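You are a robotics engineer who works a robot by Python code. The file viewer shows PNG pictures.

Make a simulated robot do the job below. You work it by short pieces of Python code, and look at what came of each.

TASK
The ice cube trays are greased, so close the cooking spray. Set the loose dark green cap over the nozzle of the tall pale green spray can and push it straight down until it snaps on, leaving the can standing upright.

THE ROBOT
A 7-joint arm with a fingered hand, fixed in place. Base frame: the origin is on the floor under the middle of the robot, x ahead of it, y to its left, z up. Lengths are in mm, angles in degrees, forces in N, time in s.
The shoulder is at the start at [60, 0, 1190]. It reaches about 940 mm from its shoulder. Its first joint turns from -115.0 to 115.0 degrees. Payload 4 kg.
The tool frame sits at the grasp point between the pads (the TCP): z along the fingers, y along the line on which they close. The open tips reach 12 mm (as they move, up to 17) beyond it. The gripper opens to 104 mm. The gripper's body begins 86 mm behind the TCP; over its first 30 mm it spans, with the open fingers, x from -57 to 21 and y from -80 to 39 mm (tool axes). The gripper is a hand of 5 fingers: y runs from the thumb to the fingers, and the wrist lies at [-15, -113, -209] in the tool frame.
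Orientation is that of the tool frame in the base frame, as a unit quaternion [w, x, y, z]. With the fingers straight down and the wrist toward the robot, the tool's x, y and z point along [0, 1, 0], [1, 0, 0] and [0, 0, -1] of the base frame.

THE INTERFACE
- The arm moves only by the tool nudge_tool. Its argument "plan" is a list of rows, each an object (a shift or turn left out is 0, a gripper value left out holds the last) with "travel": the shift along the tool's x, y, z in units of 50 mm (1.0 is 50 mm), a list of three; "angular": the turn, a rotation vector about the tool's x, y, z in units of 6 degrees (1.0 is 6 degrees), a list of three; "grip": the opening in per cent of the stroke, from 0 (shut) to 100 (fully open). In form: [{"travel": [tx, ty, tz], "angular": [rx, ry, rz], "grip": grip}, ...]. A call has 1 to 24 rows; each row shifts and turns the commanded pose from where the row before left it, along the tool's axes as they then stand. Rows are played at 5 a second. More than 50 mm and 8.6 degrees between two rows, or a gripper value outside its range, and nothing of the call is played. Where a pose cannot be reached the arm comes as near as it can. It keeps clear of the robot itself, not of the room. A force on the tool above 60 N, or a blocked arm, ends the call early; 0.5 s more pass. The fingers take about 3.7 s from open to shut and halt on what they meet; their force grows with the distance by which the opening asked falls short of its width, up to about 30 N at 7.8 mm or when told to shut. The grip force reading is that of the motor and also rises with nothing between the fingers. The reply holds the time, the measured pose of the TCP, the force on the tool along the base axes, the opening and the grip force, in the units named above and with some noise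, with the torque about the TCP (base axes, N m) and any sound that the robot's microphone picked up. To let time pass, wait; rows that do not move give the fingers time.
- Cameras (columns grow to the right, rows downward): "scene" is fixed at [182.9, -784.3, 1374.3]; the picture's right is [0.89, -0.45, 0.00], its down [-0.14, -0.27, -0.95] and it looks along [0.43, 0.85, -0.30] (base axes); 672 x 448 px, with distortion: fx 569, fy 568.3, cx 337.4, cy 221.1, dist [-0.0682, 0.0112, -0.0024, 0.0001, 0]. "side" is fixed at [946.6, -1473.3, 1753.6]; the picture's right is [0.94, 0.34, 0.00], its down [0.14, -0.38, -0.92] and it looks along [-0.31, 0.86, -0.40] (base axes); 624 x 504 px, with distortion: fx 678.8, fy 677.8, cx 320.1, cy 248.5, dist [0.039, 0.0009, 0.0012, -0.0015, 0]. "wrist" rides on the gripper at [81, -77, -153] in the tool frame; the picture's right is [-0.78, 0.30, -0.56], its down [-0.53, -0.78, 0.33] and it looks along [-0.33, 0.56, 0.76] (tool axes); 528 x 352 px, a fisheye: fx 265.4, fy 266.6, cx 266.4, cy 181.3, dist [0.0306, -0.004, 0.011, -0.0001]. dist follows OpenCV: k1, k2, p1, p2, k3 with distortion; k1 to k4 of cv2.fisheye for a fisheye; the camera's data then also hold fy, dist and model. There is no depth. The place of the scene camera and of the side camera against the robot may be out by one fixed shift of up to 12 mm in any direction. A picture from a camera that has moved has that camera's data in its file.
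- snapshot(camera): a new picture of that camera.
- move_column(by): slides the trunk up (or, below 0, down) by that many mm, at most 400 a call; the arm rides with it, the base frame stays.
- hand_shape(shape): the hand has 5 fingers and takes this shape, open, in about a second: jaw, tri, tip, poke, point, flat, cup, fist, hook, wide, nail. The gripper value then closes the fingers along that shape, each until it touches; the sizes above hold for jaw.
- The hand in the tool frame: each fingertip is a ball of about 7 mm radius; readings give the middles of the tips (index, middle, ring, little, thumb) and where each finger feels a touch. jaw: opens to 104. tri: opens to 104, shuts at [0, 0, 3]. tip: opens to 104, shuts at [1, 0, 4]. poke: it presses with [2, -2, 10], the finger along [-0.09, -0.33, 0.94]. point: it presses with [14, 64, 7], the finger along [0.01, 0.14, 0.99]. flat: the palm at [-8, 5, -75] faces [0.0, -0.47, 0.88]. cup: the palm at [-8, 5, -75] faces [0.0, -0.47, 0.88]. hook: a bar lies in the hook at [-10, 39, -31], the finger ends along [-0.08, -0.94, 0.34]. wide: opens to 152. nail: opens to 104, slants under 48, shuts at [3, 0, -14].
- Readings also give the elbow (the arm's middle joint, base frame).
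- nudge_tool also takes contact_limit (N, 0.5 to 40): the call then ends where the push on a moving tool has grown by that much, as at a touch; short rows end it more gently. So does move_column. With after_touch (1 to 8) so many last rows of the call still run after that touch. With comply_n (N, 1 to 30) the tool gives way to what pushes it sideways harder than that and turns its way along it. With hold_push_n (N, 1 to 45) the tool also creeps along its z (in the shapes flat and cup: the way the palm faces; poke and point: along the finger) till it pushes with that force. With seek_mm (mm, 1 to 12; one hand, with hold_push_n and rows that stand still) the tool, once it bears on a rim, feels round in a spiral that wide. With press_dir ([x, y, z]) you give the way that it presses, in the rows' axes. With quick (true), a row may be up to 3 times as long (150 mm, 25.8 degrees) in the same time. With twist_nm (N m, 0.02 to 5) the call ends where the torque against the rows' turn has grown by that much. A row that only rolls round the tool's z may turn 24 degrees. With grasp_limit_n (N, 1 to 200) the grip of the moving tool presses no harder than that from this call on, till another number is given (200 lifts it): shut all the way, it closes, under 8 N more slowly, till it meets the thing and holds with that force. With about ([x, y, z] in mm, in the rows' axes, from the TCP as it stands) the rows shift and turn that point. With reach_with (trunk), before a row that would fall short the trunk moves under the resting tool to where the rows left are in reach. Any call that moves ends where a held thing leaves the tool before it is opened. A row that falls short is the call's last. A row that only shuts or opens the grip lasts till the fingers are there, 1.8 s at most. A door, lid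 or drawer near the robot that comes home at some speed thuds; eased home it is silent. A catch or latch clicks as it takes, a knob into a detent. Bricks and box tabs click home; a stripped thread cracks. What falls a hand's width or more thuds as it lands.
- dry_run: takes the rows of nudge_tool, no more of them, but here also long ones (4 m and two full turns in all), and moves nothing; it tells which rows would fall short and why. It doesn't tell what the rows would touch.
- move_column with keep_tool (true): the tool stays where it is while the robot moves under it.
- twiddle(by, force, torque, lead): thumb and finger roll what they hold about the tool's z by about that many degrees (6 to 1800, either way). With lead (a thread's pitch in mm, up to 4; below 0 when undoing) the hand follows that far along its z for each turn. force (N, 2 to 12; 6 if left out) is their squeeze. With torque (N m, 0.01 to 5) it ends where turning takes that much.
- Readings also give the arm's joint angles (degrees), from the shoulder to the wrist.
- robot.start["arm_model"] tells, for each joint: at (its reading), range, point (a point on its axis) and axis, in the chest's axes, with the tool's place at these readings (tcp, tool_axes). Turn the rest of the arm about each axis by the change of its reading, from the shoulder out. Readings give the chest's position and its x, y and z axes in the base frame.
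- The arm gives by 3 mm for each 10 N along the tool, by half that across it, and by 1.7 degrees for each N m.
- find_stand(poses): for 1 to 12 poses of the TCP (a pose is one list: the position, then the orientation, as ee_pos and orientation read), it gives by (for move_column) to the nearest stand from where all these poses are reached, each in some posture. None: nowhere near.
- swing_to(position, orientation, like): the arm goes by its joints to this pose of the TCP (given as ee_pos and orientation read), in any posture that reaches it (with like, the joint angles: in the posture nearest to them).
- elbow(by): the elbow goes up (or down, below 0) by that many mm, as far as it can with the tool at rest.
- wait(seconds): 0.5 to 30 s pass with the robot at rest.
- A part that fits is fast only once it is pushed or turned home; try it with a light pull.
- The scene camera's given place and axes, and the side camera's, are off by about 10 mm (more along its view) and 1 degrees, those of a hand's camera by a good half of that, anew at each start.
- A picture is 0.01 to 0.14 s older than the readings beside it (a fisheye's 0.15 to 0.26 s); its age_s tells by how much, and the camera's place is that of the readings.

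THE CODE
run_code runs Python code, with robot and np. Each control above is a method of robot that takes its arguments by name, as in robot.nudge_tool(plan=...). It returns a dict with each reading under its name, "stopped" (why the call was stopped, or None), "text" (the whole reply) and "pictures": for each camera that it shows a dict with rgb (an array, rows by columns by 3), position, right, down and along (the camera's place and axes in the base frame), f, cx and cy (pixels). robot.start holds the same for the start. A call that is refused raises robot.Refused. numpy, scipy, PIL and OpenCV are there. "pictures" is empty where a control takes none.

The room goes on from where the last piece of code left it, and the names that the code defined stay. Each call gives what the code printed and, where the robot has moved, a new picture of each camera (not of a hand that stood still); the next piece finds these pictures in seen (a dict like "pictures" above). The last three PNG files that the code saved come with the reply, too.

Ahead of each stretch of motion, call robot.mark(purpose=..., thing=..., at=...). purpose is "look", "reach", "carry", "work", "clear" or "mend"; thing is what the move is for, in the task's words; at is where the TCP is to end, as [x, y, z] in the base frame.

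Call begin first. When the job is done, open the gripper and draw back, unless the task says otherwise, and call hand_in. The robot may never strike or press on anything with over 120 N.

Request:
begin()

```text
The code runs in /workdir/runs/start0.
clock: 0.0
ee_pos: [518.9, 195.9, 1307.8]
orientation: [0.0, 0.706, 0.708, 0.0]
wrist_force: [-0.7, 0.0, 0.3]
ft_torque: [0.0, 0.01, 0.03]
grip_width: 103.8
finger_force: 0.1
shape: jaw
fingertips: [[6.2, 57.6, 3.1], [-10.9, 59.4, 3.8], [-27.6, 59.2, -0.4], [-42.5, 57.7, -18.4], [-0.7, -58.9, 2.2]]
joint angles: [-27.4, 6.3, 0.1, 87.0, -19.9, 54.6, 34.4]
elbow: [93.8, 16.1, 1538.8]
trunk travel left (down, up): [-770.0, 220.0]
chest position: [1.3, 1.0, 1190.6]
chest axes: [[1.0, 0.0004, -0.0009], [-0.0004, 1.0, -0.0011], [0.0009, 0.0011, 1.0]]
at 0 s; pictures: scene, wrist, side
```

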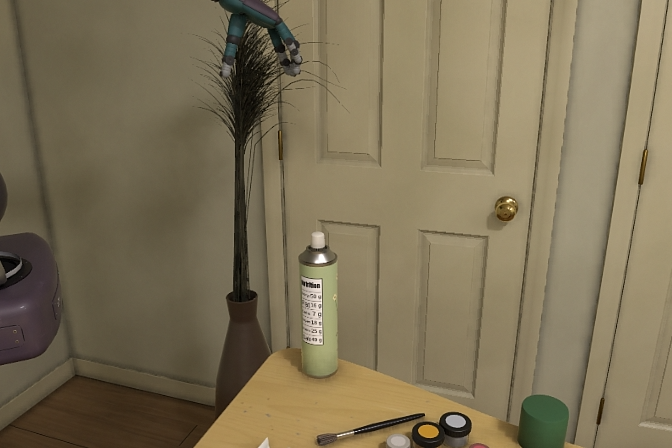

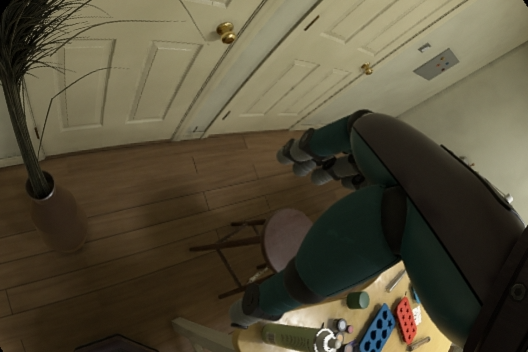

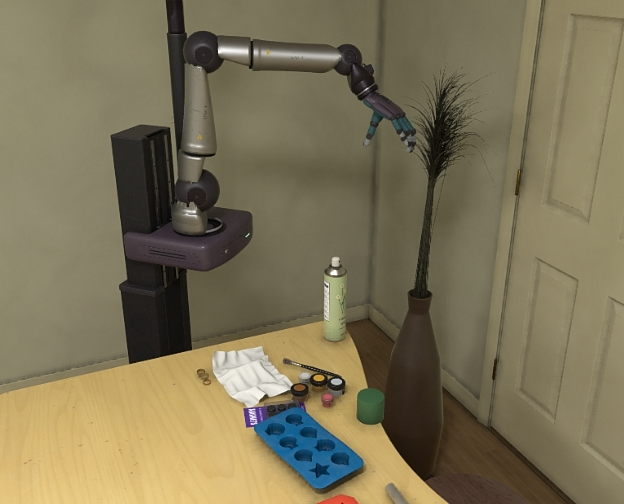

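```python
from PIL import Image
import cv2, json
S=robot.start
print({k:v for k,v in S.items() if k not in('pictures','text')})
for c,p in S['pictures'].items():
    print(c,{k:v for k,v in p.items() if k!='rgb'})
def crop(p,x0,y0,x1,y1,s,name,grid=10):
    im=p['rgb'] if isinstance(p,dict) else p
    a=cv2.resize(np.ascontiguousarray(im[y0:y1,x0:x1]),None,fx=s,fy=s,interpolation=cv2.INTER_CUBIC)
    if grid:
        for x in range((x0//grid+1)*grid,x1,grid):
            X=int((x-x0+.5)*s); cv2.line(a,(X,0),(X,8),(255,255,0),1)
            cv2.putText(a,str(x),(X-12,20),0,.35,(255,255,0))
        for y in range((y0//grid+1)*grid,y1,grid):
            Y=int((y-y0+.5)*s); cv2.line(a,(0,Y),(8,Y),(255,255,0),1)
            cv2.putText(a,str(y),(10,Y+4),0,.35,(255,255,0))
    Image.fromarray(a).save(name)
P=S['pictures']
crop(P['scene'],270,220,370,390,6,'a.png')
crop(P['scene'],490,370,600,448,8,'b.png')
crop(P['side'],290,245,410,435,5,'c.png')
```

```text
{'stopped': None, 'clock': 0.0, 'ee_pos': [518.9, 195.9, 1307.8], 'orientation': [0.0, 0.706, 0.708, 0.0], 'wrist_force': [-0.7, 0.0, 0.3], 'ft_torque': [0.0, 0.01, 0.03], 'grip_width': 103.8, 'finger_force': 0.1, 'shape': 'jaw', 'fingertips': [[6.2, 57.6, 3.1], [-10.9, 59.4, 3.8], [-27.6, 59.2, -0.4], [-42.5, 57.7, -18.4], [-0.7, -58.9, 2.2]], 'joint angles': [-27.4, 6.3, 0.1, 87.0, -19.9, 54.6, 34.4], 'elbow': [93.8, 16.1, 1538.8], 'trunk travel left (down, up)': [-770.0, 220.0], 'chest position': [1.3, 1.0, 1190.6], 'chest axes': [[1.0, 0.0004, -0.0009], [-0.0004, 1.0, -0.0011], [0.0009, 0.0011, 1.0]], 'arm_model': {'at': [-27.37, 6.35, 0.15, 87.01, -19.9, 54.57, 34.4], 'range': [[-112.0, 112.0], [-18.0, 155.0], [-147.0, 147.0], [2.0, 152.0], [-164.0, 164.0], [-115.0, 115.0], [-172.0, 172.0]], 'point': [[59.0, -1.2, -99.8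], [58.9, -1.3, 0.2], [69.1, 3.9, 104.5], [92.9, 16.1, 348.1], [192.1, 67.8, 341.7], [402.8, 177.5, 328.0], [445.0, 177.7, 272.1]], 'axis': [[0.0009, 0.0011, -1.0], [-0.4597, 0.8881, 0.0005], [0.0972, 0.0497, 0.994], [-0.4619, 0.8869, 0.0008], [0.8854, 0.4612, -0.0573], [-0.4518, 0.8252, -0.3391], [0.6022, 0.0017, -0.7983]], 'slides': [False, False, False, False, False, False, False], 'tcp': [516.4, 192.9, 118.9], 'tool_axes': [[-0.0009, 1.0, 0.0014], [1.0, 0.0009, 0.0005], [0.0005, 0.0014, -1.0]]}}
scene {'position': array([ 182.9, -784.3, 1374.3]), 'right': array([ 0.8922, -0.4516,  0.    ]), 'down': array([-0.137 , -0.2708, -0.9528]), 'along': array([ 0.4303,  0.8502, -0.3035]), 'f': 569.0, 'cx': 337.4, 'cy': 221.1, 'fy': 568.3, 'dist': array([-0.0682,  0.0112, -0.0024,  0.0001,  0.    ]), 'model': 'radial', 'age_s': 0.038}
wrist {'position': array([ 441. ,  278.6, 1458.1]), 'right': array([ 0.2975, -0.7754,  0.557 ]), 'down': array([-0.7763, -0.5361, -0.3317]), 'along': array([ 0.5558, -0.3336, -0.7614]), 'f': 265.4, 'cx': 266.4, 'cy': 181.3, 'fy': 266.6, 'dist': array([ 0.0306, -0.004 ,  0.011 , -0.0001]), 'model': 'fisheye', 'age_s': 0.224}
side {'position': array([  946.6, -1473.3,  1753.6]), 'right': array([0.9392, 0.3433, 0.    ]), 'down': array([ 0.1384, -0.3787, -0.9151]), 'along': array([-0.3142,  0.8595, -0.4032]), 'f': 678.8, 'cx': 320.1, 'cy': 248.5, 'fy': 677.8, 'dist': array([ 0.039 ,  0.0009,  0.0012, -0.0015,  0.    ]), 'model': 'radial', 'age_s': 0.05}
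at 0 s; pictures: a.png, b.png, c.png
```

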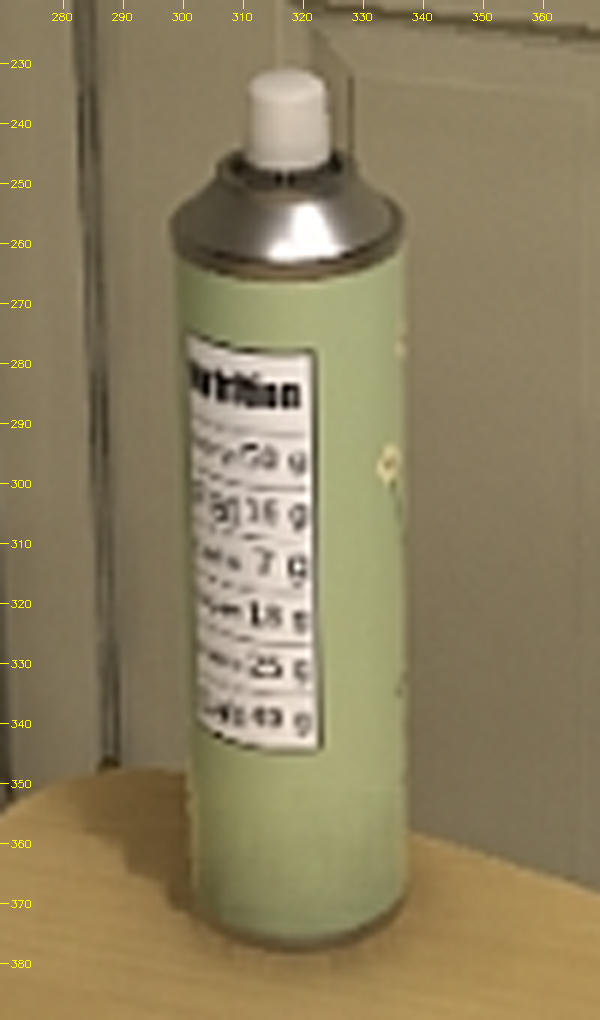

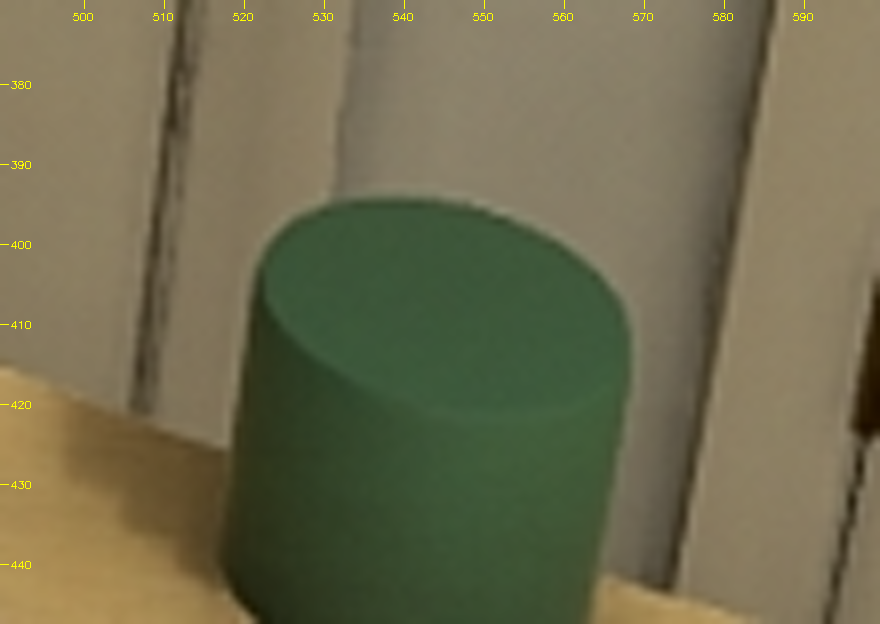

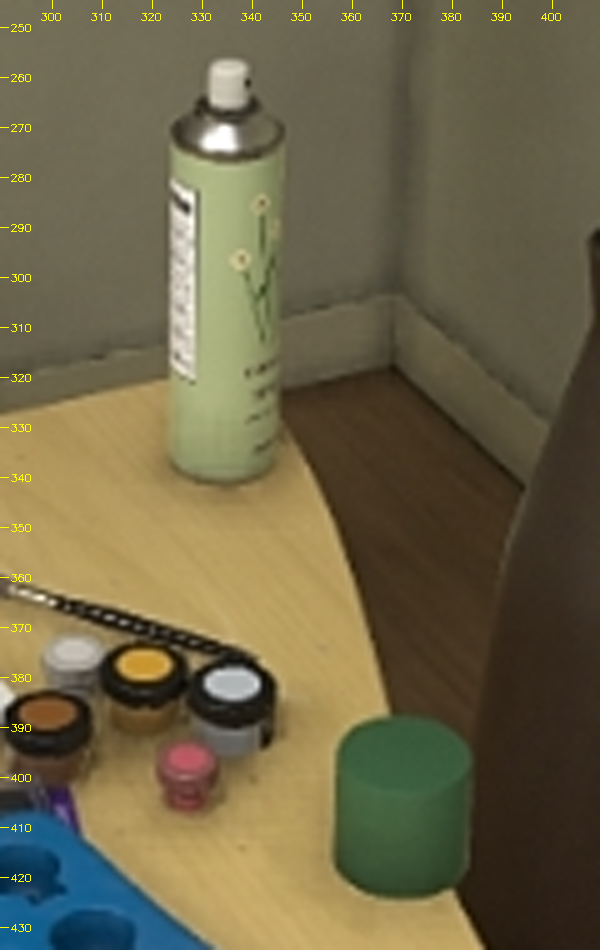

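```python
from scipy.spatial.transform import Rotation as Rot
from scipy.optimize import least_squares
def camR(p): return np.array([p['right'],p['down'],p['along']],float)
def K(p): return np.array([[p['f'],0,p['cx']],[0,p['fy'],p['cy']],[0,0,1.]])
def proj(p,X):
    X=np.atleast_2d(np.array(X,float)); c=(X-p['position'])@camR(p).T
    if p['model']=='fisheye':
        r=np.hypot(c[:,0],c[:,1]); th=np.arctan2(r,c[:,2]); k=p['dist']
        td=th*(1+k[0]*th**2+k[1]*th**4+k[2]*th**6+k[3]*th**8)
        return np.c_[p['f']*td*c[:,0]/r+p['cx'],p['fy']*td*c[:,1]/r+p['cy']]
    return cv2.projectPoints(c.reshape(-1,1,3),np.zeros(3),np.zeros(3),K(p),np.array(p['dist'],float))[0].reshape(-1,2)
def ray(p,uv):
    uv=np.array(uv,float).reshape(1,1,2)
    if p['model']=='fisheye': n=cv2.fisheye.undistortPoints(uv,K(p),np.array(p['dist'],float))[0,0]
    else: n=cv2.undistortPoints(uv,K(p),np.array(p['dist'],float))[0,0]
    d=np.array([n[0],n[1],1.])@camR(p); return d/np.linalg.norm(d)
def tri(obs):
    A=np.zeros((3,3));b=np.zeros(3)
    for p,uv in obs:
        d=ray(p,uv);M=np.eye(3)-np.outer(d,d);A+=M;b+=M@p['position']
    X=np.linalg.solve(A,b)
    return X,[np.round(proj(p,X)[0]-uv,1) for p,uv in obs]
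def atz(p,uv,z):
    d=ray(p,uv); return p['position']+d*(z-p['position'][2])/d[2]
def RM(q): return Rot.from_quat([q[1],q[2],q[3],q[0]]).as_matrix()
def QU(R):
    q=Rot.from_matrix(R).as_quat(); return [q[3],q[0],q[1],q[2]]
np.set_printoptions(precision=2,suppress=True)
sc,sd,wr=P['scene'],P['side'],P['wrist']
print('nozzle top',tri([(sc,(317.5,233.8)),(sd,(335.3,257.8))]))
print('rim',tri([(sc,(317.5,257.3)),(sd,(335,271.3))]))
print('base',tri([(sc,(319.7,366.5)),(sd,(334.2,335.8))]))
print('cap top',tri([(sc,(545.2,408)),(sd,(370.4,395.2))]))
tips=np.array(S['fingertips'])@RM(S['orientation']).T+S['ee_pos']
print(proj(sc,tips),proj(sd,tips),proj(wr,tips))
crop(sc,200,0,320,100,7,'a.png')
crop(sd,345,90,435,165,9,'b.png')
crop(wr,220,260,440,352,5,'c.png')
```

```text
nozzle top (array([ 490.52, -123.08, 1113.67]), [array([2.1, 7.2]), array([ 0.1, -4.5])])
rim (array([ 490.29, -122.38, 1078.96]), [array([2. , 7.2]), array([ 0.3, -4.5])])
base (array([ 491.26, -121.1 ,  904.14]), [array([1.3, 6.7]), array([ 1., -4.])])
cap top (array([ 659.81, -393.47,  953.61]), [array([1.3, 5.3]), array([ 1.1, -3. ])])
[[285.41  80.83]
 [289.94  81.76]
 [293.41  79.91]
 [295.72  69.82]
 [223.95  82.86]] [[409.06 141.17]
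 [408.2  143.14]
 [406.69 143.13]
 [405.09 137.47]
 [364.54 137.56]] [[283.5  164.96]
 [298.68 174.92]
 [315.79 183.94]
 [342.35 187.78]
 [243.35 310.12]]
at 0 s; pictures: a.png, b.png, c.png
```

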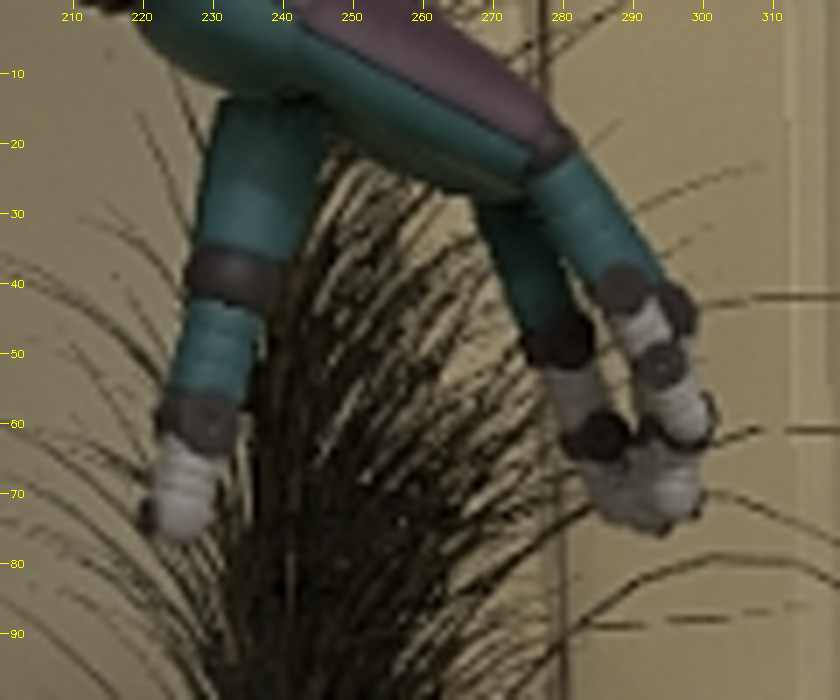

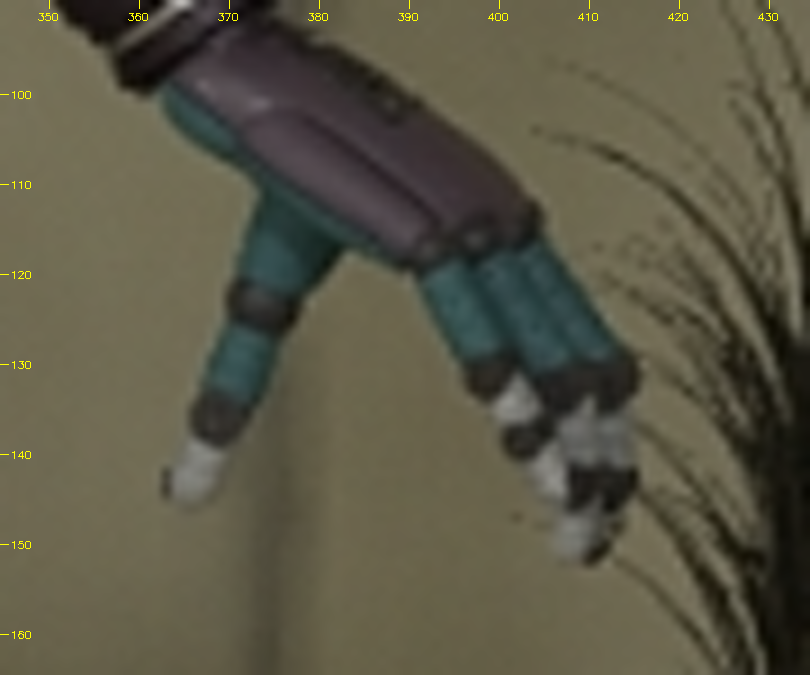

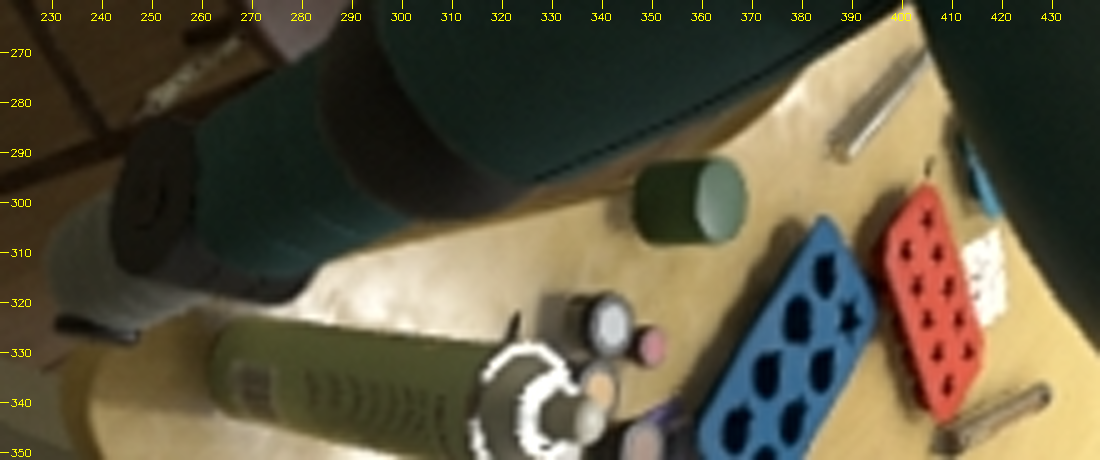

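```python
def snap(c,n=4):
    ps=[robot.snapshot(camera=c) for i in range(n)]
    p=dict(ps[-1]['pictures'][c]); p['rgb']=np.mean([q['pictures'][c]['rgb'] for q in ps],0).round().astype(np.uint8)
    for k in('position','right','down','along'): p[k]=np.mean([q['pictures'][c][k] for q in ps],0)
    p['r']={k:v for k,v in ps[-1].items() if k!='pictures'}
    return p
sc0,sd0,wr0=snap('scene'),snap('side'),snap('wrist')
print(sc0['r'])
crop(sc0,300,390,510,448,6,'a.png')
crop(sd0,270,345,400,430,8,'b.png')
crop(wr0,300,280,390,352,10,'c.png')
```

```text
{'stopped': None, 'text': 'taken', 'taken': ''}
at 0 s; pictures: a.png, b.png, c.png
```

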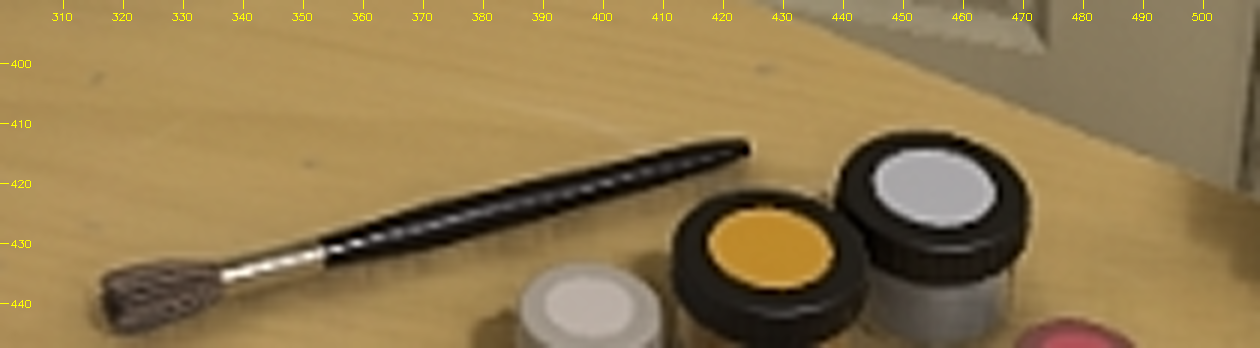

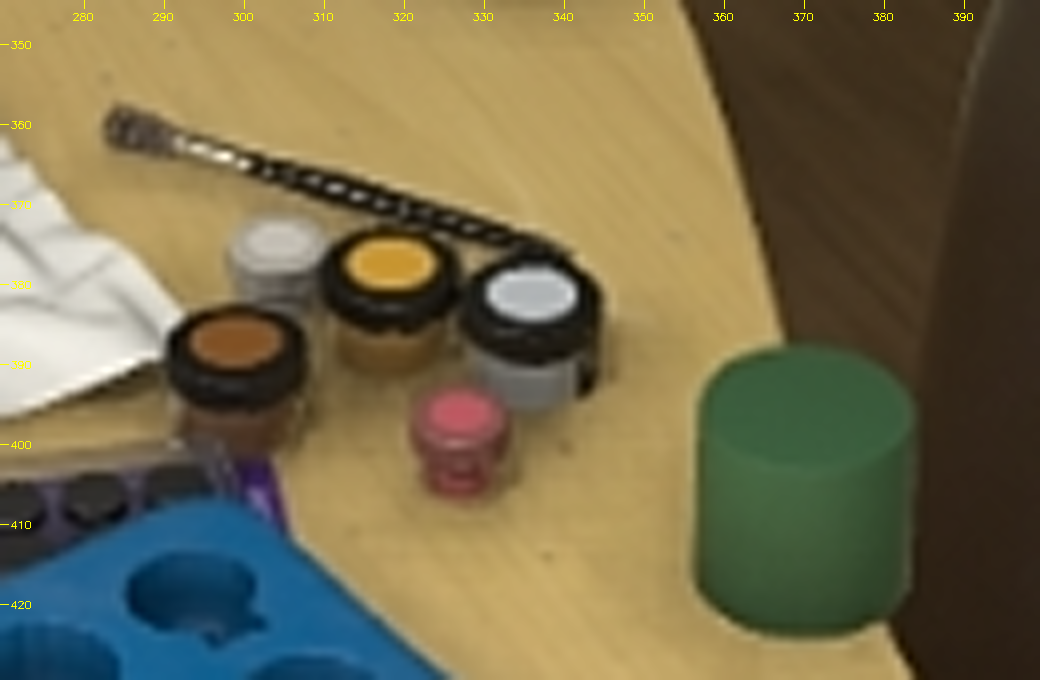

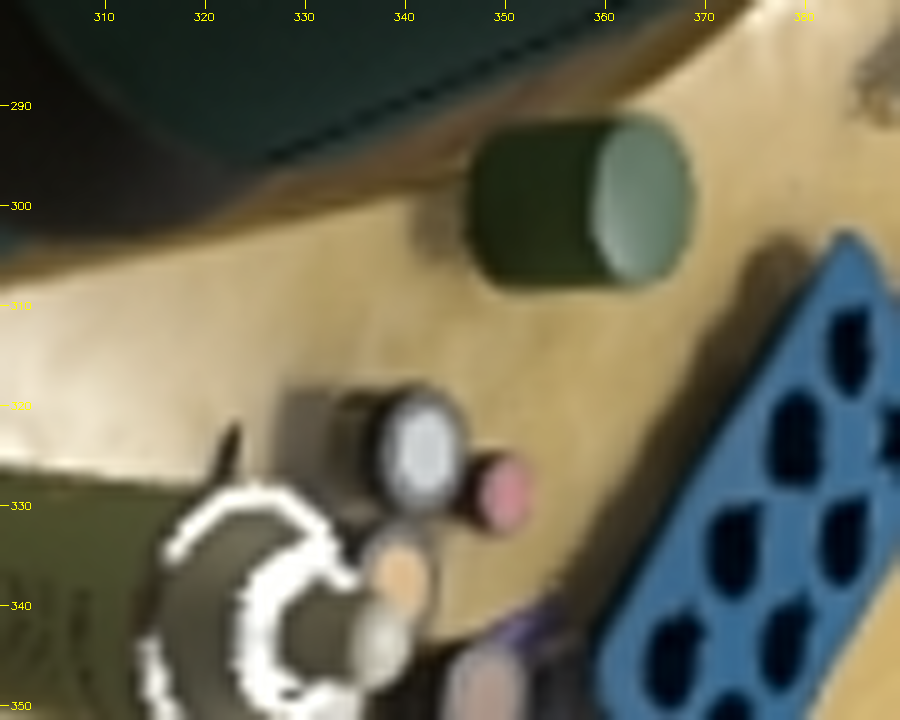

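```python
def corr(p,d):
    q=dict(p); R=camR(p); q['position']=p['position']+d[3:]@R
    R2=Rot.from_rotvec(np.radians(d[:3])).as_matrix()@R
    q['right'],q['down'],q['along']=R2; return q
sc0['cam']='scene';sd0['cam']='side';wr0['cam']='wrist'
OBS={'noz':[(sc0,(317.5,233.8)),(sd0,(335.3,257.8)),(wr0,(337.6,344.0))],
'rim':[(sc0,(317.5,257.3)),(sd0,(335,271.3))],
'cap':[(sc0,(545.2,408)),(sd0,(370.4,395.2)),(wr0,(363.8,299.5))],
'silver':[(sc0,(455.3,420.7)),(sd0,(336,381.2)),(wr0,(341.6,324.7))],
'gold':[(sc0,(428,430.8)),(sd0,(318.3,377.5)),(wr0,(339.4,337.3))],
'white':[(sc0,(397.7,440.5)),(sd0,(304.3,375))],
'pink':[(sd0,(327.1,396.0)),(wr0,(350.3,328.8))],
'brush':[(sc0,(424.3,414.0)),(wr0,(323.2,322))],
}
KN=[(sc0,tips[4],(225.6,72.5),1.),(sd0,tips[4],(365.5,143.3),1.),(sc0,tips[3],(298,59.3),1.),(sd0,tips[3],(406.3,143),1.5),(sd0,tips[2],(409,149),1.5),(sc0,tips[2],(296.3,69.5),1.5)]
CI={'scene':0,'side':1,'wrist':2}
def BA(verbose=True):
    names=list(OBS); X0=np.array([tri(OBS[n])[0] for n in names])
    def res(v):
        D=v[:18].reshape(3,6); sh=v[18:21]; X=v[21:].reshape(-1,3); r=[]
        for n,x in zip(names,X):
            for p,uv in OBS[n]: r+=list((proj(corr(p,D[CI[p['cam']]]),x)[0]-uv)/(0.4 if p['cam']!='wrist' else 0.7))
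        for p,x,uv,s in KN: r+=list((proj(corr(p,D[CI[p['cam']]]),x)[0]-uv)/s)
        for i,p in enumerate((sc0,sd0)):
            r+=list(D[i,:3]/0.7); r+=list((D[i,3:]-camR(p)@sh)/np.array([5,5,9]))
        r+=list(sh/5); r+=list(D[2,:3]/0.4)+list(D[2,3:]/np.array([3,3,5]))
        return np.array(r)
    o=least_squares(res,np.r_[np.zeros(21),X0.ravel()],x_scale='jac')
    C=np.linalg.inv(o.jac.T@o.jac); sdv=np.sqrt(np.diag(C))
    D=o.x[:18].reshape(3,6); X=dict(zip(names,o.x[21:].reshape(-1,3)))
    if verbose:
        print('cost',o.cost,'\n',D)
        for i,n in enumerate(names): print(n,X[n],sdv[21+3*i:24+3*i],[np.round(proj(corr(p,D[CI[p['cam']]]),X[n])[0]-uv,1).tolist() for p,uv in OBS[n]])
        print([np.round(proj(corr(p,D[CI[p['cam']]]),x)[0]-uv,1).tolist() for p,x,uv,s in KN])
    return D,X
D,X=BA()
def cc(p): return corr(p,D[CI[p['cam']]])
# sizes
for p,a,b,x in((sd0,(356.7,395.2),(384,395.2),X['cap']),(sc0,(297.8,257.3),(337.2,257.3),X['rim']),(sc0,(311,240),(324.5,240),X['noz'])):
    q=cc(p); print(np.arccos(ray(q,a)@ray(q,b))*np.linalg.norm(x-q['position']))
for h in (45,50,55,60):
    t=np.linspace(0,6.28,100); c=X['cap']+np.c_[27.5*np.cos(t),27.5*np.sin(t),-h+0*t]
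    print(h,proj(cc(sd0),c)[:,1].max(),proj(cc(wr0),c)[:,0].min())
def Rdown(yaw):
    a=np.radians(yaw); y=np.array([np.cos(a),np.sin(a),0]); z=np.array([0,0,-1.]); return np.c_[np.cross(y,z),y,z]
for yaw in (0,-15,-30,-45):
    print(yaw,robot.find_stand(poses=[list(X['cap']+[0,0,-20])+QU(Rdown(yaw)),list(X['cap']+[0,0,100])+QU(Rdown(yaw)),list(X['noz']+[0,0,70])+QU(Rdown(yaw)),list(X['noz']+[0,0,-10])+QU(Rdown(yaw))])['text'])
```

```text
cost 5.309573035974542 
 [[ 0.7   0.3   0.07  0.11  1.95 11.81]
 [-0.49  0.17  0.25  1.34  2.35 -4.03]
 [ 0.05 -0.23 -0.05 -0.71 -0.9   3.41]]
noz [ 485.06 -120.04 1112.48] [2.07 3.39 1.99] [[0.1, -0.1], [-0.4, 0.1], [-0.5, -0.4]]
rim [ 485.16 -118.51 1077.64] [2.21 3.63 2.17] [[0.0, 0.0], [0.0, -0.1]]
cap [ 654.59 -387.51  951.94] [3.52 4.36 3.42] [[-0.0, -0.1], [0.0, 0.2], [-0.0, 0.4]]
silver [ 564.67 -335.06  930.12] [3.38 4.3  3.3 ] [[-0.1, 0.0], [0.1, 0.0], [0.5, -0.2]]
gold [ 525.04 -335.42  930.27] [3.36 4.32 3.29] [[0.0, 0.0], [0.1, -0.0], [-0.1, 0.5]]
white [ 489.45 -326.41  922.95] [3.39 4.41 3.39] [[0.0, 0.1], [0.1, -0.2]]
pink [ 561.99 -383.27  924.46] [3.61 4.74 3.63] [[0.0, 0.0], [0.0, 0.0]]
brush [ 558.6  -281.42  905.76] [3.43 4.3  3.37] [[-0.0, 0.0], [0.2, -0.2]]
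[[-0.1, 0.2], [0.8, -0.2], [0.2, 0.2], [0.4, 0.1], [-0.7, -0.2], [-0.4, 0.3]]
54.00218361825429
53.66482402645216
18.08865263196654
45 422.81572595402173 346.87264100784074
50 424.89625731094134 345.63431841161133
55 426.97110269443755 344.40488912292824
60 429.04028972757385 343.1846481214367
0 by: 0.0
-15 by: 0.0
-30 by: 0.0
-45 by: 0.0
at 0 s; pictures: scene, wrist, side
```

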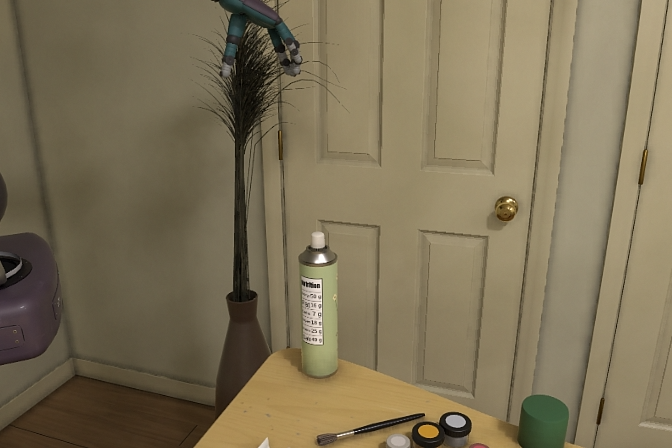

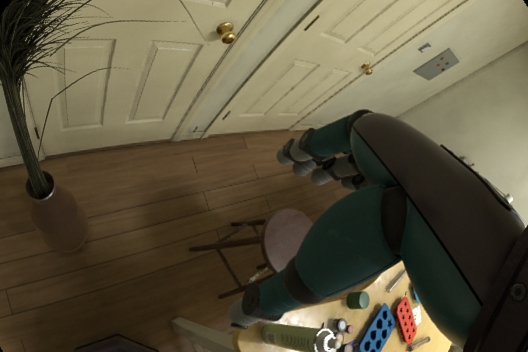

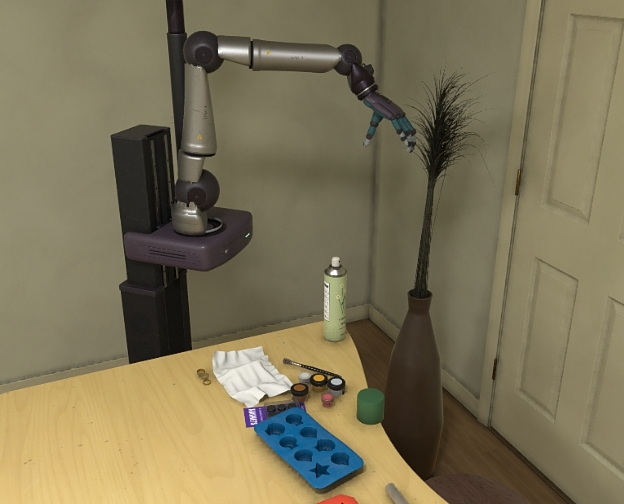

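```python
print('vase',tri([(cc(sc0),(242,297)),(cc(sd0),(420,294))]))
cmdP=np.array(S['ee_pos'],float); cmdR=RM(S['orientation'])
def rows_for(Ps,Rs,grips=None):
    p,R=cmdP.copy(),cmdR.copy(); rows=[]
    for i,(p2,R2) in enumerate(zip(Ps,Rs)):
        row={'travel':[float(v) for v in R.T@(p2-p)/50],'angular':[float(v) for v in np.degrees(Rot.from_matrix(R.T@R2).as_rotvec())/6]}
        if grips is not None and grips[i] is not None: row['grip']=float(grips[i])
        rows.append(row); p,R=p2,R2
    return rows
def path(ctrl,R1,n,ramp=.25):
    C=np.array([cmdP]+[np.array(c,float) for c in ctrl]); t=np.linspace(0,1,400)
    from math import comb
    m=len(C)-1; B=sum(comb(m,i)*((1-t)**(m-i)*t**i)[:,None]*C[i] for i in range(m+1))
    L=np.r_[0,np.cumsum(np.linalg.norm(np.diff(B,axis=0),axis=1))]
    u=(np.arange(n)+.5)/n; v=np.minimum(1,np.minimum(u,1-u)/ramp); s=np.cumsum(v)/v.sum()
    Ps=[np.array([np.interp(a*L[-1],L,B[:,k]) for k in range(3)]) for a in s]
    rv=Rot.from_matrix(cmdR.T@R1).as_rotvec()
    return Ps,[cmdR@Rot.from_rotvec(rv*a).as_matrix() for a in s]
def play(Ps,Rs,grips=None,**kw):
    global cmdP,cmdR,last
    last=robot.nudge_tool(plan=rows_for(Ps,Rs,grips),**kw)
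    if last['stopped']: cmdP=np.array(last['ee_pos'],float); cmdR=RM(last['orientation'])
    else: cmdP,cmdR=Ps[-1].copy(),Rs[-1].copy()
    print(last['text']); print('cmd',cmdP,np.array(QU(cmdR)).round(3).tolist()); return last
RG=Rdown(-25)
pre=X['cap']+RG@[2,0,0]+[0,0,45]
Ps,Rs=path([[600,-100,1290],pre+[0,0,200],pre],RG,23)
rows=rows_for(Ps,Rs)
print(np.array(Ps),max(np.linalg.norm(r['travel']) for r in rows))
print(robot.dry_run(plan=rows)['text'])
```

```text
vase (array([562.71, 532.49, 718.27]), [array([-0.1, -0.6]), array([-0.1,  0.5])])
[[ 519.87  192.35 1307.58]
 [ 522.78  181.69 1306.89]
 [ 527.57  163.94 1305.58]
 [ 534.2   139.08 1303.43]
 [ 542.58  107.13 1300.1 ]
 [ 552.6    68.13 1295.14]
 [ 562.83   27.46 1288.82]
 [ 572.81  -13.06 1281.24]
 [ 582.52  -53.37 1272.28]
 [ 591.97  -93.36 1261.79]
 [ 601.14 -132.92 1249.55]
 [ 609.99 -171.88 1235.32]
 [ 618.49 -209.98 1218.76]
 [ 626.56 -246.86 1199.45]
 [ 634.1  -281.96 1176.89]
 [ 640.93 -314.37 1150.45]
 [ 646.81 -342.78 1119.56]
 [ 651.22 -364.49 1085.64]
 [ 653.72 -377.01 1055.05]
 [ 654.9  -382.99 1029.98]
 [ 655.33 -385.17 1011.68]
 [ 655.43 -385.67 1000.63]
 [ 655.43 -385.7   996.94]] 0.8482805524771895
every row is in reach
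fingertips at the last pose, as now bent (base frame): [[708.0, -407.0, 994.0], [702.0, -422.0, 993.0], [695.0, -438.0, 997.0], [686.0, -451.0, 1016.0], [600.0, -362.0, 995.0]]
at 0 s; pictures: scene, wrist, side
```

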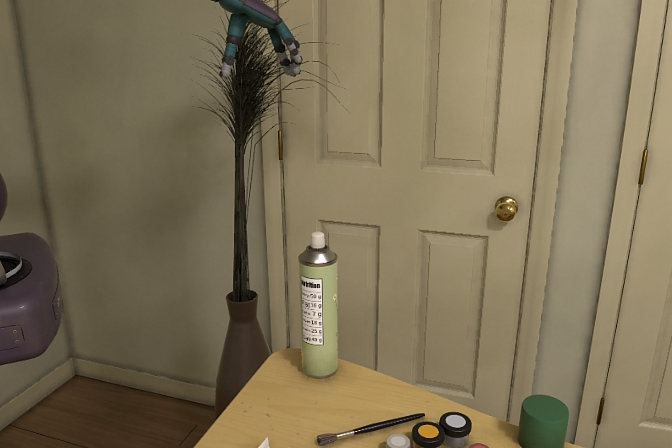

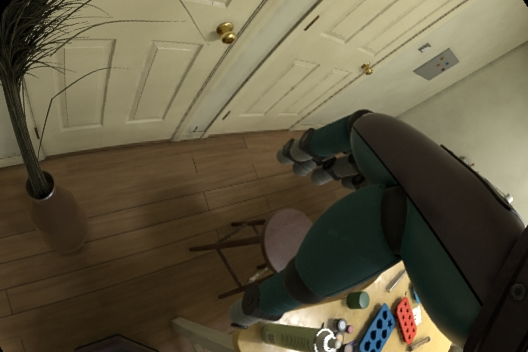

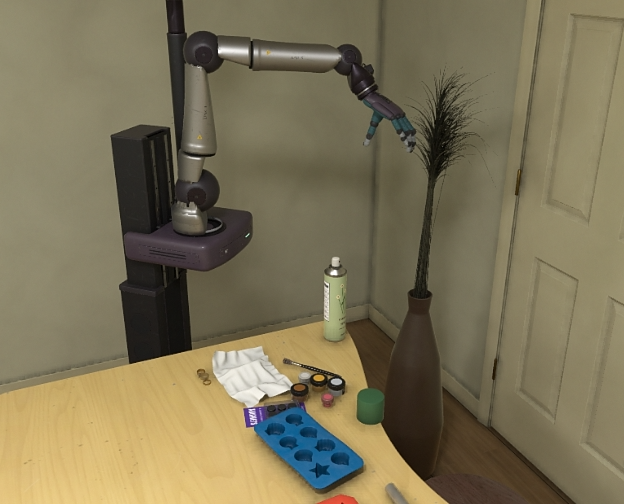

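```python
robot.mark(purpose='reach',thing='dark green cap',at=[float(v) for v in pre])
r=robot.hand_shape(shape='tri'); print(r['text'])
r1=play(Ps,Rs,[80]*len(Ps))
```

```text
clock: 0.9
ee_pos: [519.7, 194.9, 1307.1]
orientation: [0.0, 0.707, 0.707, -0.001]
wrist_force: [0.0, -0.4, 0.3]
ft_torque: [0.03, 0.0, 0.01]
grip_width: 102.0
finger_force: 0.1
shape: tri
fingertips: [[7.9, 58.2, 2.7], [-8.4, 59.4, 4.4], [-25.3, -8.9, -50.4], [-35.5, -9.1, -53.9], [-0.7, -58.9, 2.2]]
joint angles: [-27.3, 6.4, 0.1, 86.9, -19.9, 54.7, 34.3]
elbow: [98.4, 17.7, 1535.1]
trunk travel left (down, up): [-770.0, 220.0]
chest position: [1.3, 1.0, 1190.6]
chest axes: [[1.0, -0.0001, -0.0009], [0.0001, 1.0, -0.0011], [0.0009, 0.0011, 1.0]]
clock: 6.6
ee_pos: [651.3, -388.8, 996.3]
orientation: [-0.001, 0.843, 0.538, 0.001]
wrist_force: [0.0, -0.7, 0.0]
ft_torque: [0.01, -0.03, -0.01]
grip_width: 85.7
finger_force: 0.0
shape: tri
fingertips: [[8.1, 48.8, 3.7], [-9.2, 49.6, 4.7], [-24.8, -6.8, -54.6], [-36.0, -9.3, -62.0], [1.2, -50.2, 3.1]]
joint angles: [33.4, 57.0, -5.8, 62.9, 26.6, 25.6, -30.6]
elbow: [306.4, -164.2, 1378.9]
joints allow a turn about the tool's z of: [90.0, -60.0]
trunk travel left (down, up): [-770.0, 220.0]
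chest position: [1.3, -0.3, 1190.5]
chest axes: [[1.0, 0.0, -0.0018], [0.0, 1.0, 0.0006], [0.0018, -0.0006, 1.0]]
cmd [ 655.43 -385.7   996.94] [0.0, 0.843, 0.537, 0.0]
at 7 s; pictures: scene, wrist, side
```

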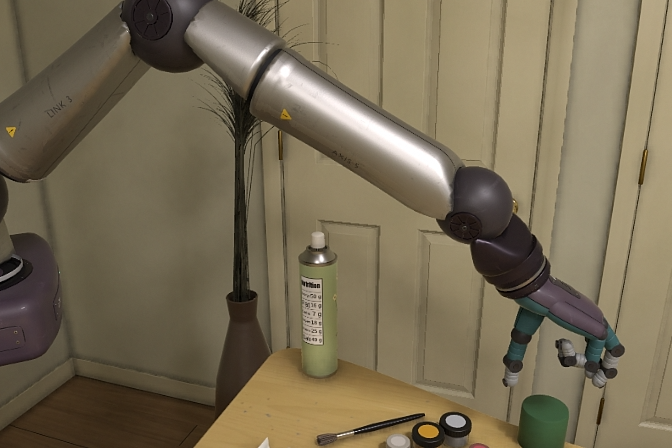

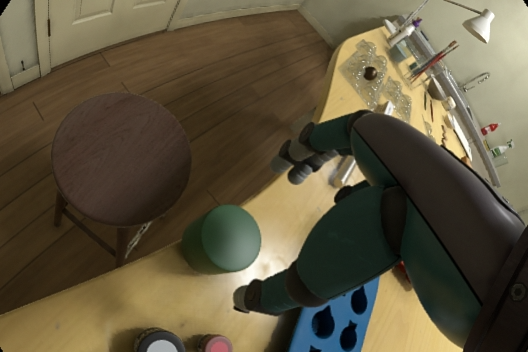

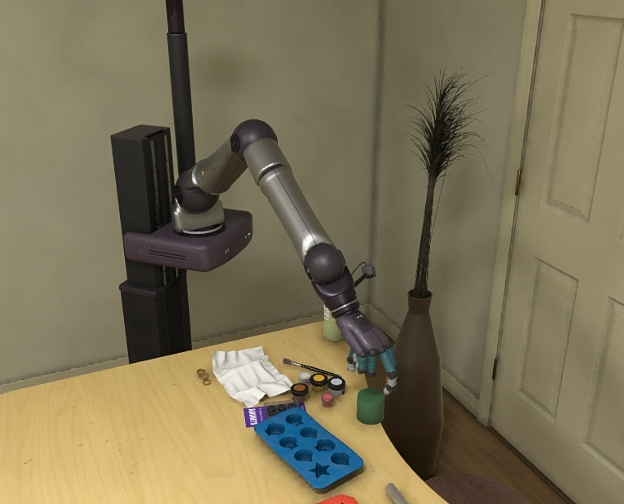

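```python
def snapall():
    o=[]
    for c in('scene','side','wrist'):
        p=snap(c); p['cam']=c; o.append(p)
    return o
sc1,sd1,wr1=snapall()
def tipsof(r): return np.array(r['fingertips'])@RM(r['orientation']).T+r['ee_pos']
t1=tipsof(r1)
for p in(sc1,sd1,wr1): print(proj(cc(p),t1), proj(cc(p),[X['cap'],X['silver'],X['pink']]))
print(RM(S['orientation']).T@(wr0['position']-S['ee_pos']),RM(S['orientation']).T@(wr['position']-S['ee_pos']),RM(r1['orientation']).T@(wr1['position']-r1['ee_pos']))
crop(sc1,485,320,635,448,7,'a.png')
crop(sd1,335,340,415,430,9,'b.png')
crop(wr1,130,130,330,352,4,'c.png')
```

```text
[[586.45 374.55]
 [593.5  383.81]
 [557.95 347.2 ]
 [560.71 346.7 ]
 [505.42 380.17]] [[545.18 407.87]
 [455.21 420.74]
 [479.17 449.64]]
[[391.15 386.79]
 [385.61 391.14]
 [358.88 356.13]
 [354.02 354.54]
 [350.9  367.4 ]] [[370.4  395.41]
 [336.08 381.23]
 [327.1  396.  ]]
[[277.95 175.85]
 [293.39 186.94]
 [353.69 244.89]
 [374.13 254.12]
 [244.14 301.27]] [[239.23 239.16]
 [173.11 349.48]
 [225.25 345.38]]
[  82.92  -77.67 -150.3 ] [  82.92  -77.67 -150.3 ] [  84.18  -77.58 -152.82]
at 7 s; pictures: a.png, b.png, c.png
```

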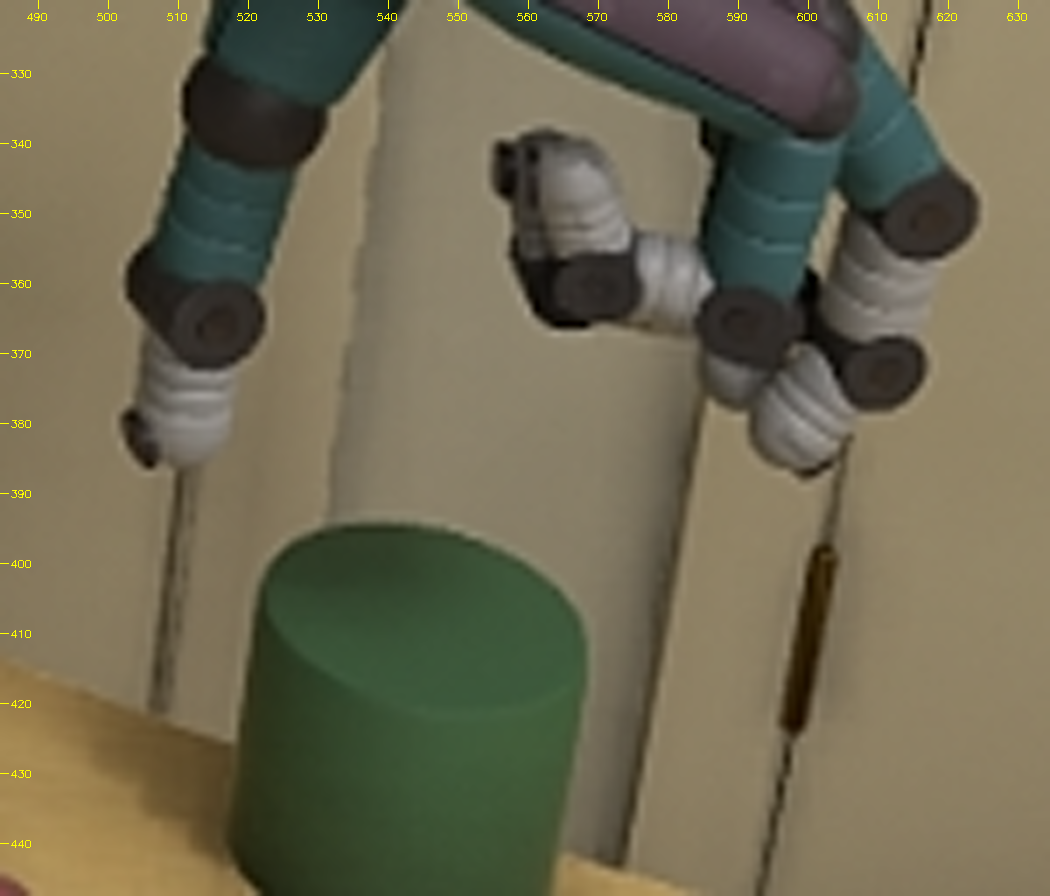

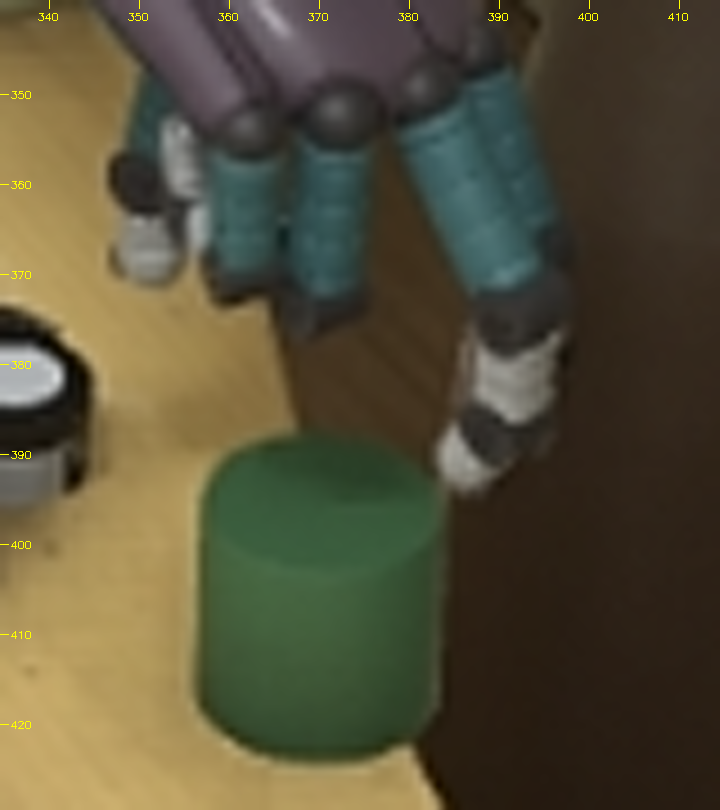

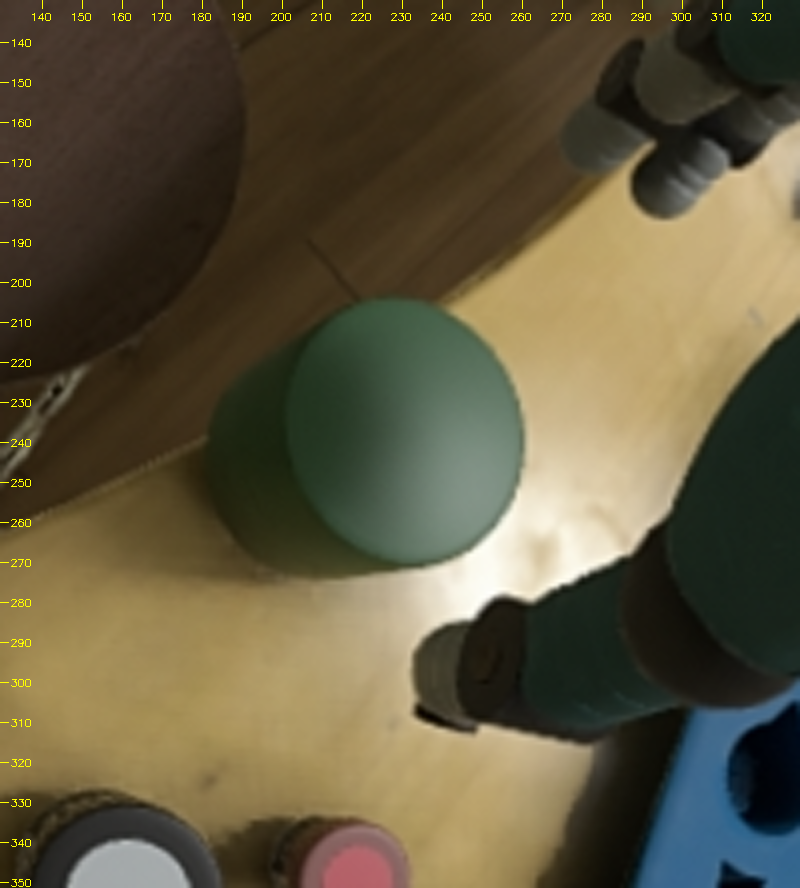

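```python
r1b=robot.wait(seconds=0.5); print(r1b['text'])
for i in range(3):
    p=robot.snapshot(camera='wrist')['pictures']['wrist']; print(p['position'],p['along'],p['age_s'])
print(wr1['position'],seen['wrist']['position'])
print(camR(wr1)@RM(r1b['orientation']), camR(wr0)@RM(S['orientation']))
crop(wr0,220,120,380,340,4,'a.png')
crop(wr1,220,120,380,340,4,'b.png')
```

```text
clock: 7.1
ee_pos: [651.2, -388.8, 996.1]
orientation: [-0.001, 0.843, 0.538, 0.001]
wrist_force: [-0.7, -0.3, 1.1]
mean force: [-0.06, 0.36, 0.41]
ft_torque: [-0.01, -0.02, 0.03]
grip_width: 85.7
finger_force: 0.1
shape: tri
fingertips: [[8.1, 48.8, 3.7], [-9.2, 49.6, 4.7], [-24.8, -6.8, -54.6], [-36.0, -9.3, -62.0], [1.2, -50.2, 3.1]]
joint angles: [33.4, 57.0, -5.8, 62.9, 26.6, 25.6, -30.6]
elbow: [306.4, -164.2, 1378.9]
trunk travel left (down, up): [-770.0, 220.0]
chest position: [1.4, -0.3, 1190.5]
chest axes: [[1.0, 0.0, -0.0018], [0.0, 1.0, 0.0007], [0.0018, -0.0007, 1.0]]
[ 616.3 -280.2 1149.2] [ 0.37 -0.53 -0.76] 0.213
[ 616.3 -280.2 1149.2] [ 0.37 -0.53 -0.76] 0.213
[ 616.3 -280.2 1149.2] [ 0.37 -0.53 -0.76] 0.213
[ 616.3 -280.2 1149.4] [ 616.3 -280.2 1149.4]
[[-0.78  0.3  -0.56]
 [-0.54 -0.78  0.33]
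 [-0.33  0.56  0.76]] [[-0.78  0.3  -0.56]
 [-0.53 -0.78  0.33]
 [-0.34  0.55  0.76]]
at 7 s; pictures: scene, wrist, side, a.png, b.png
```

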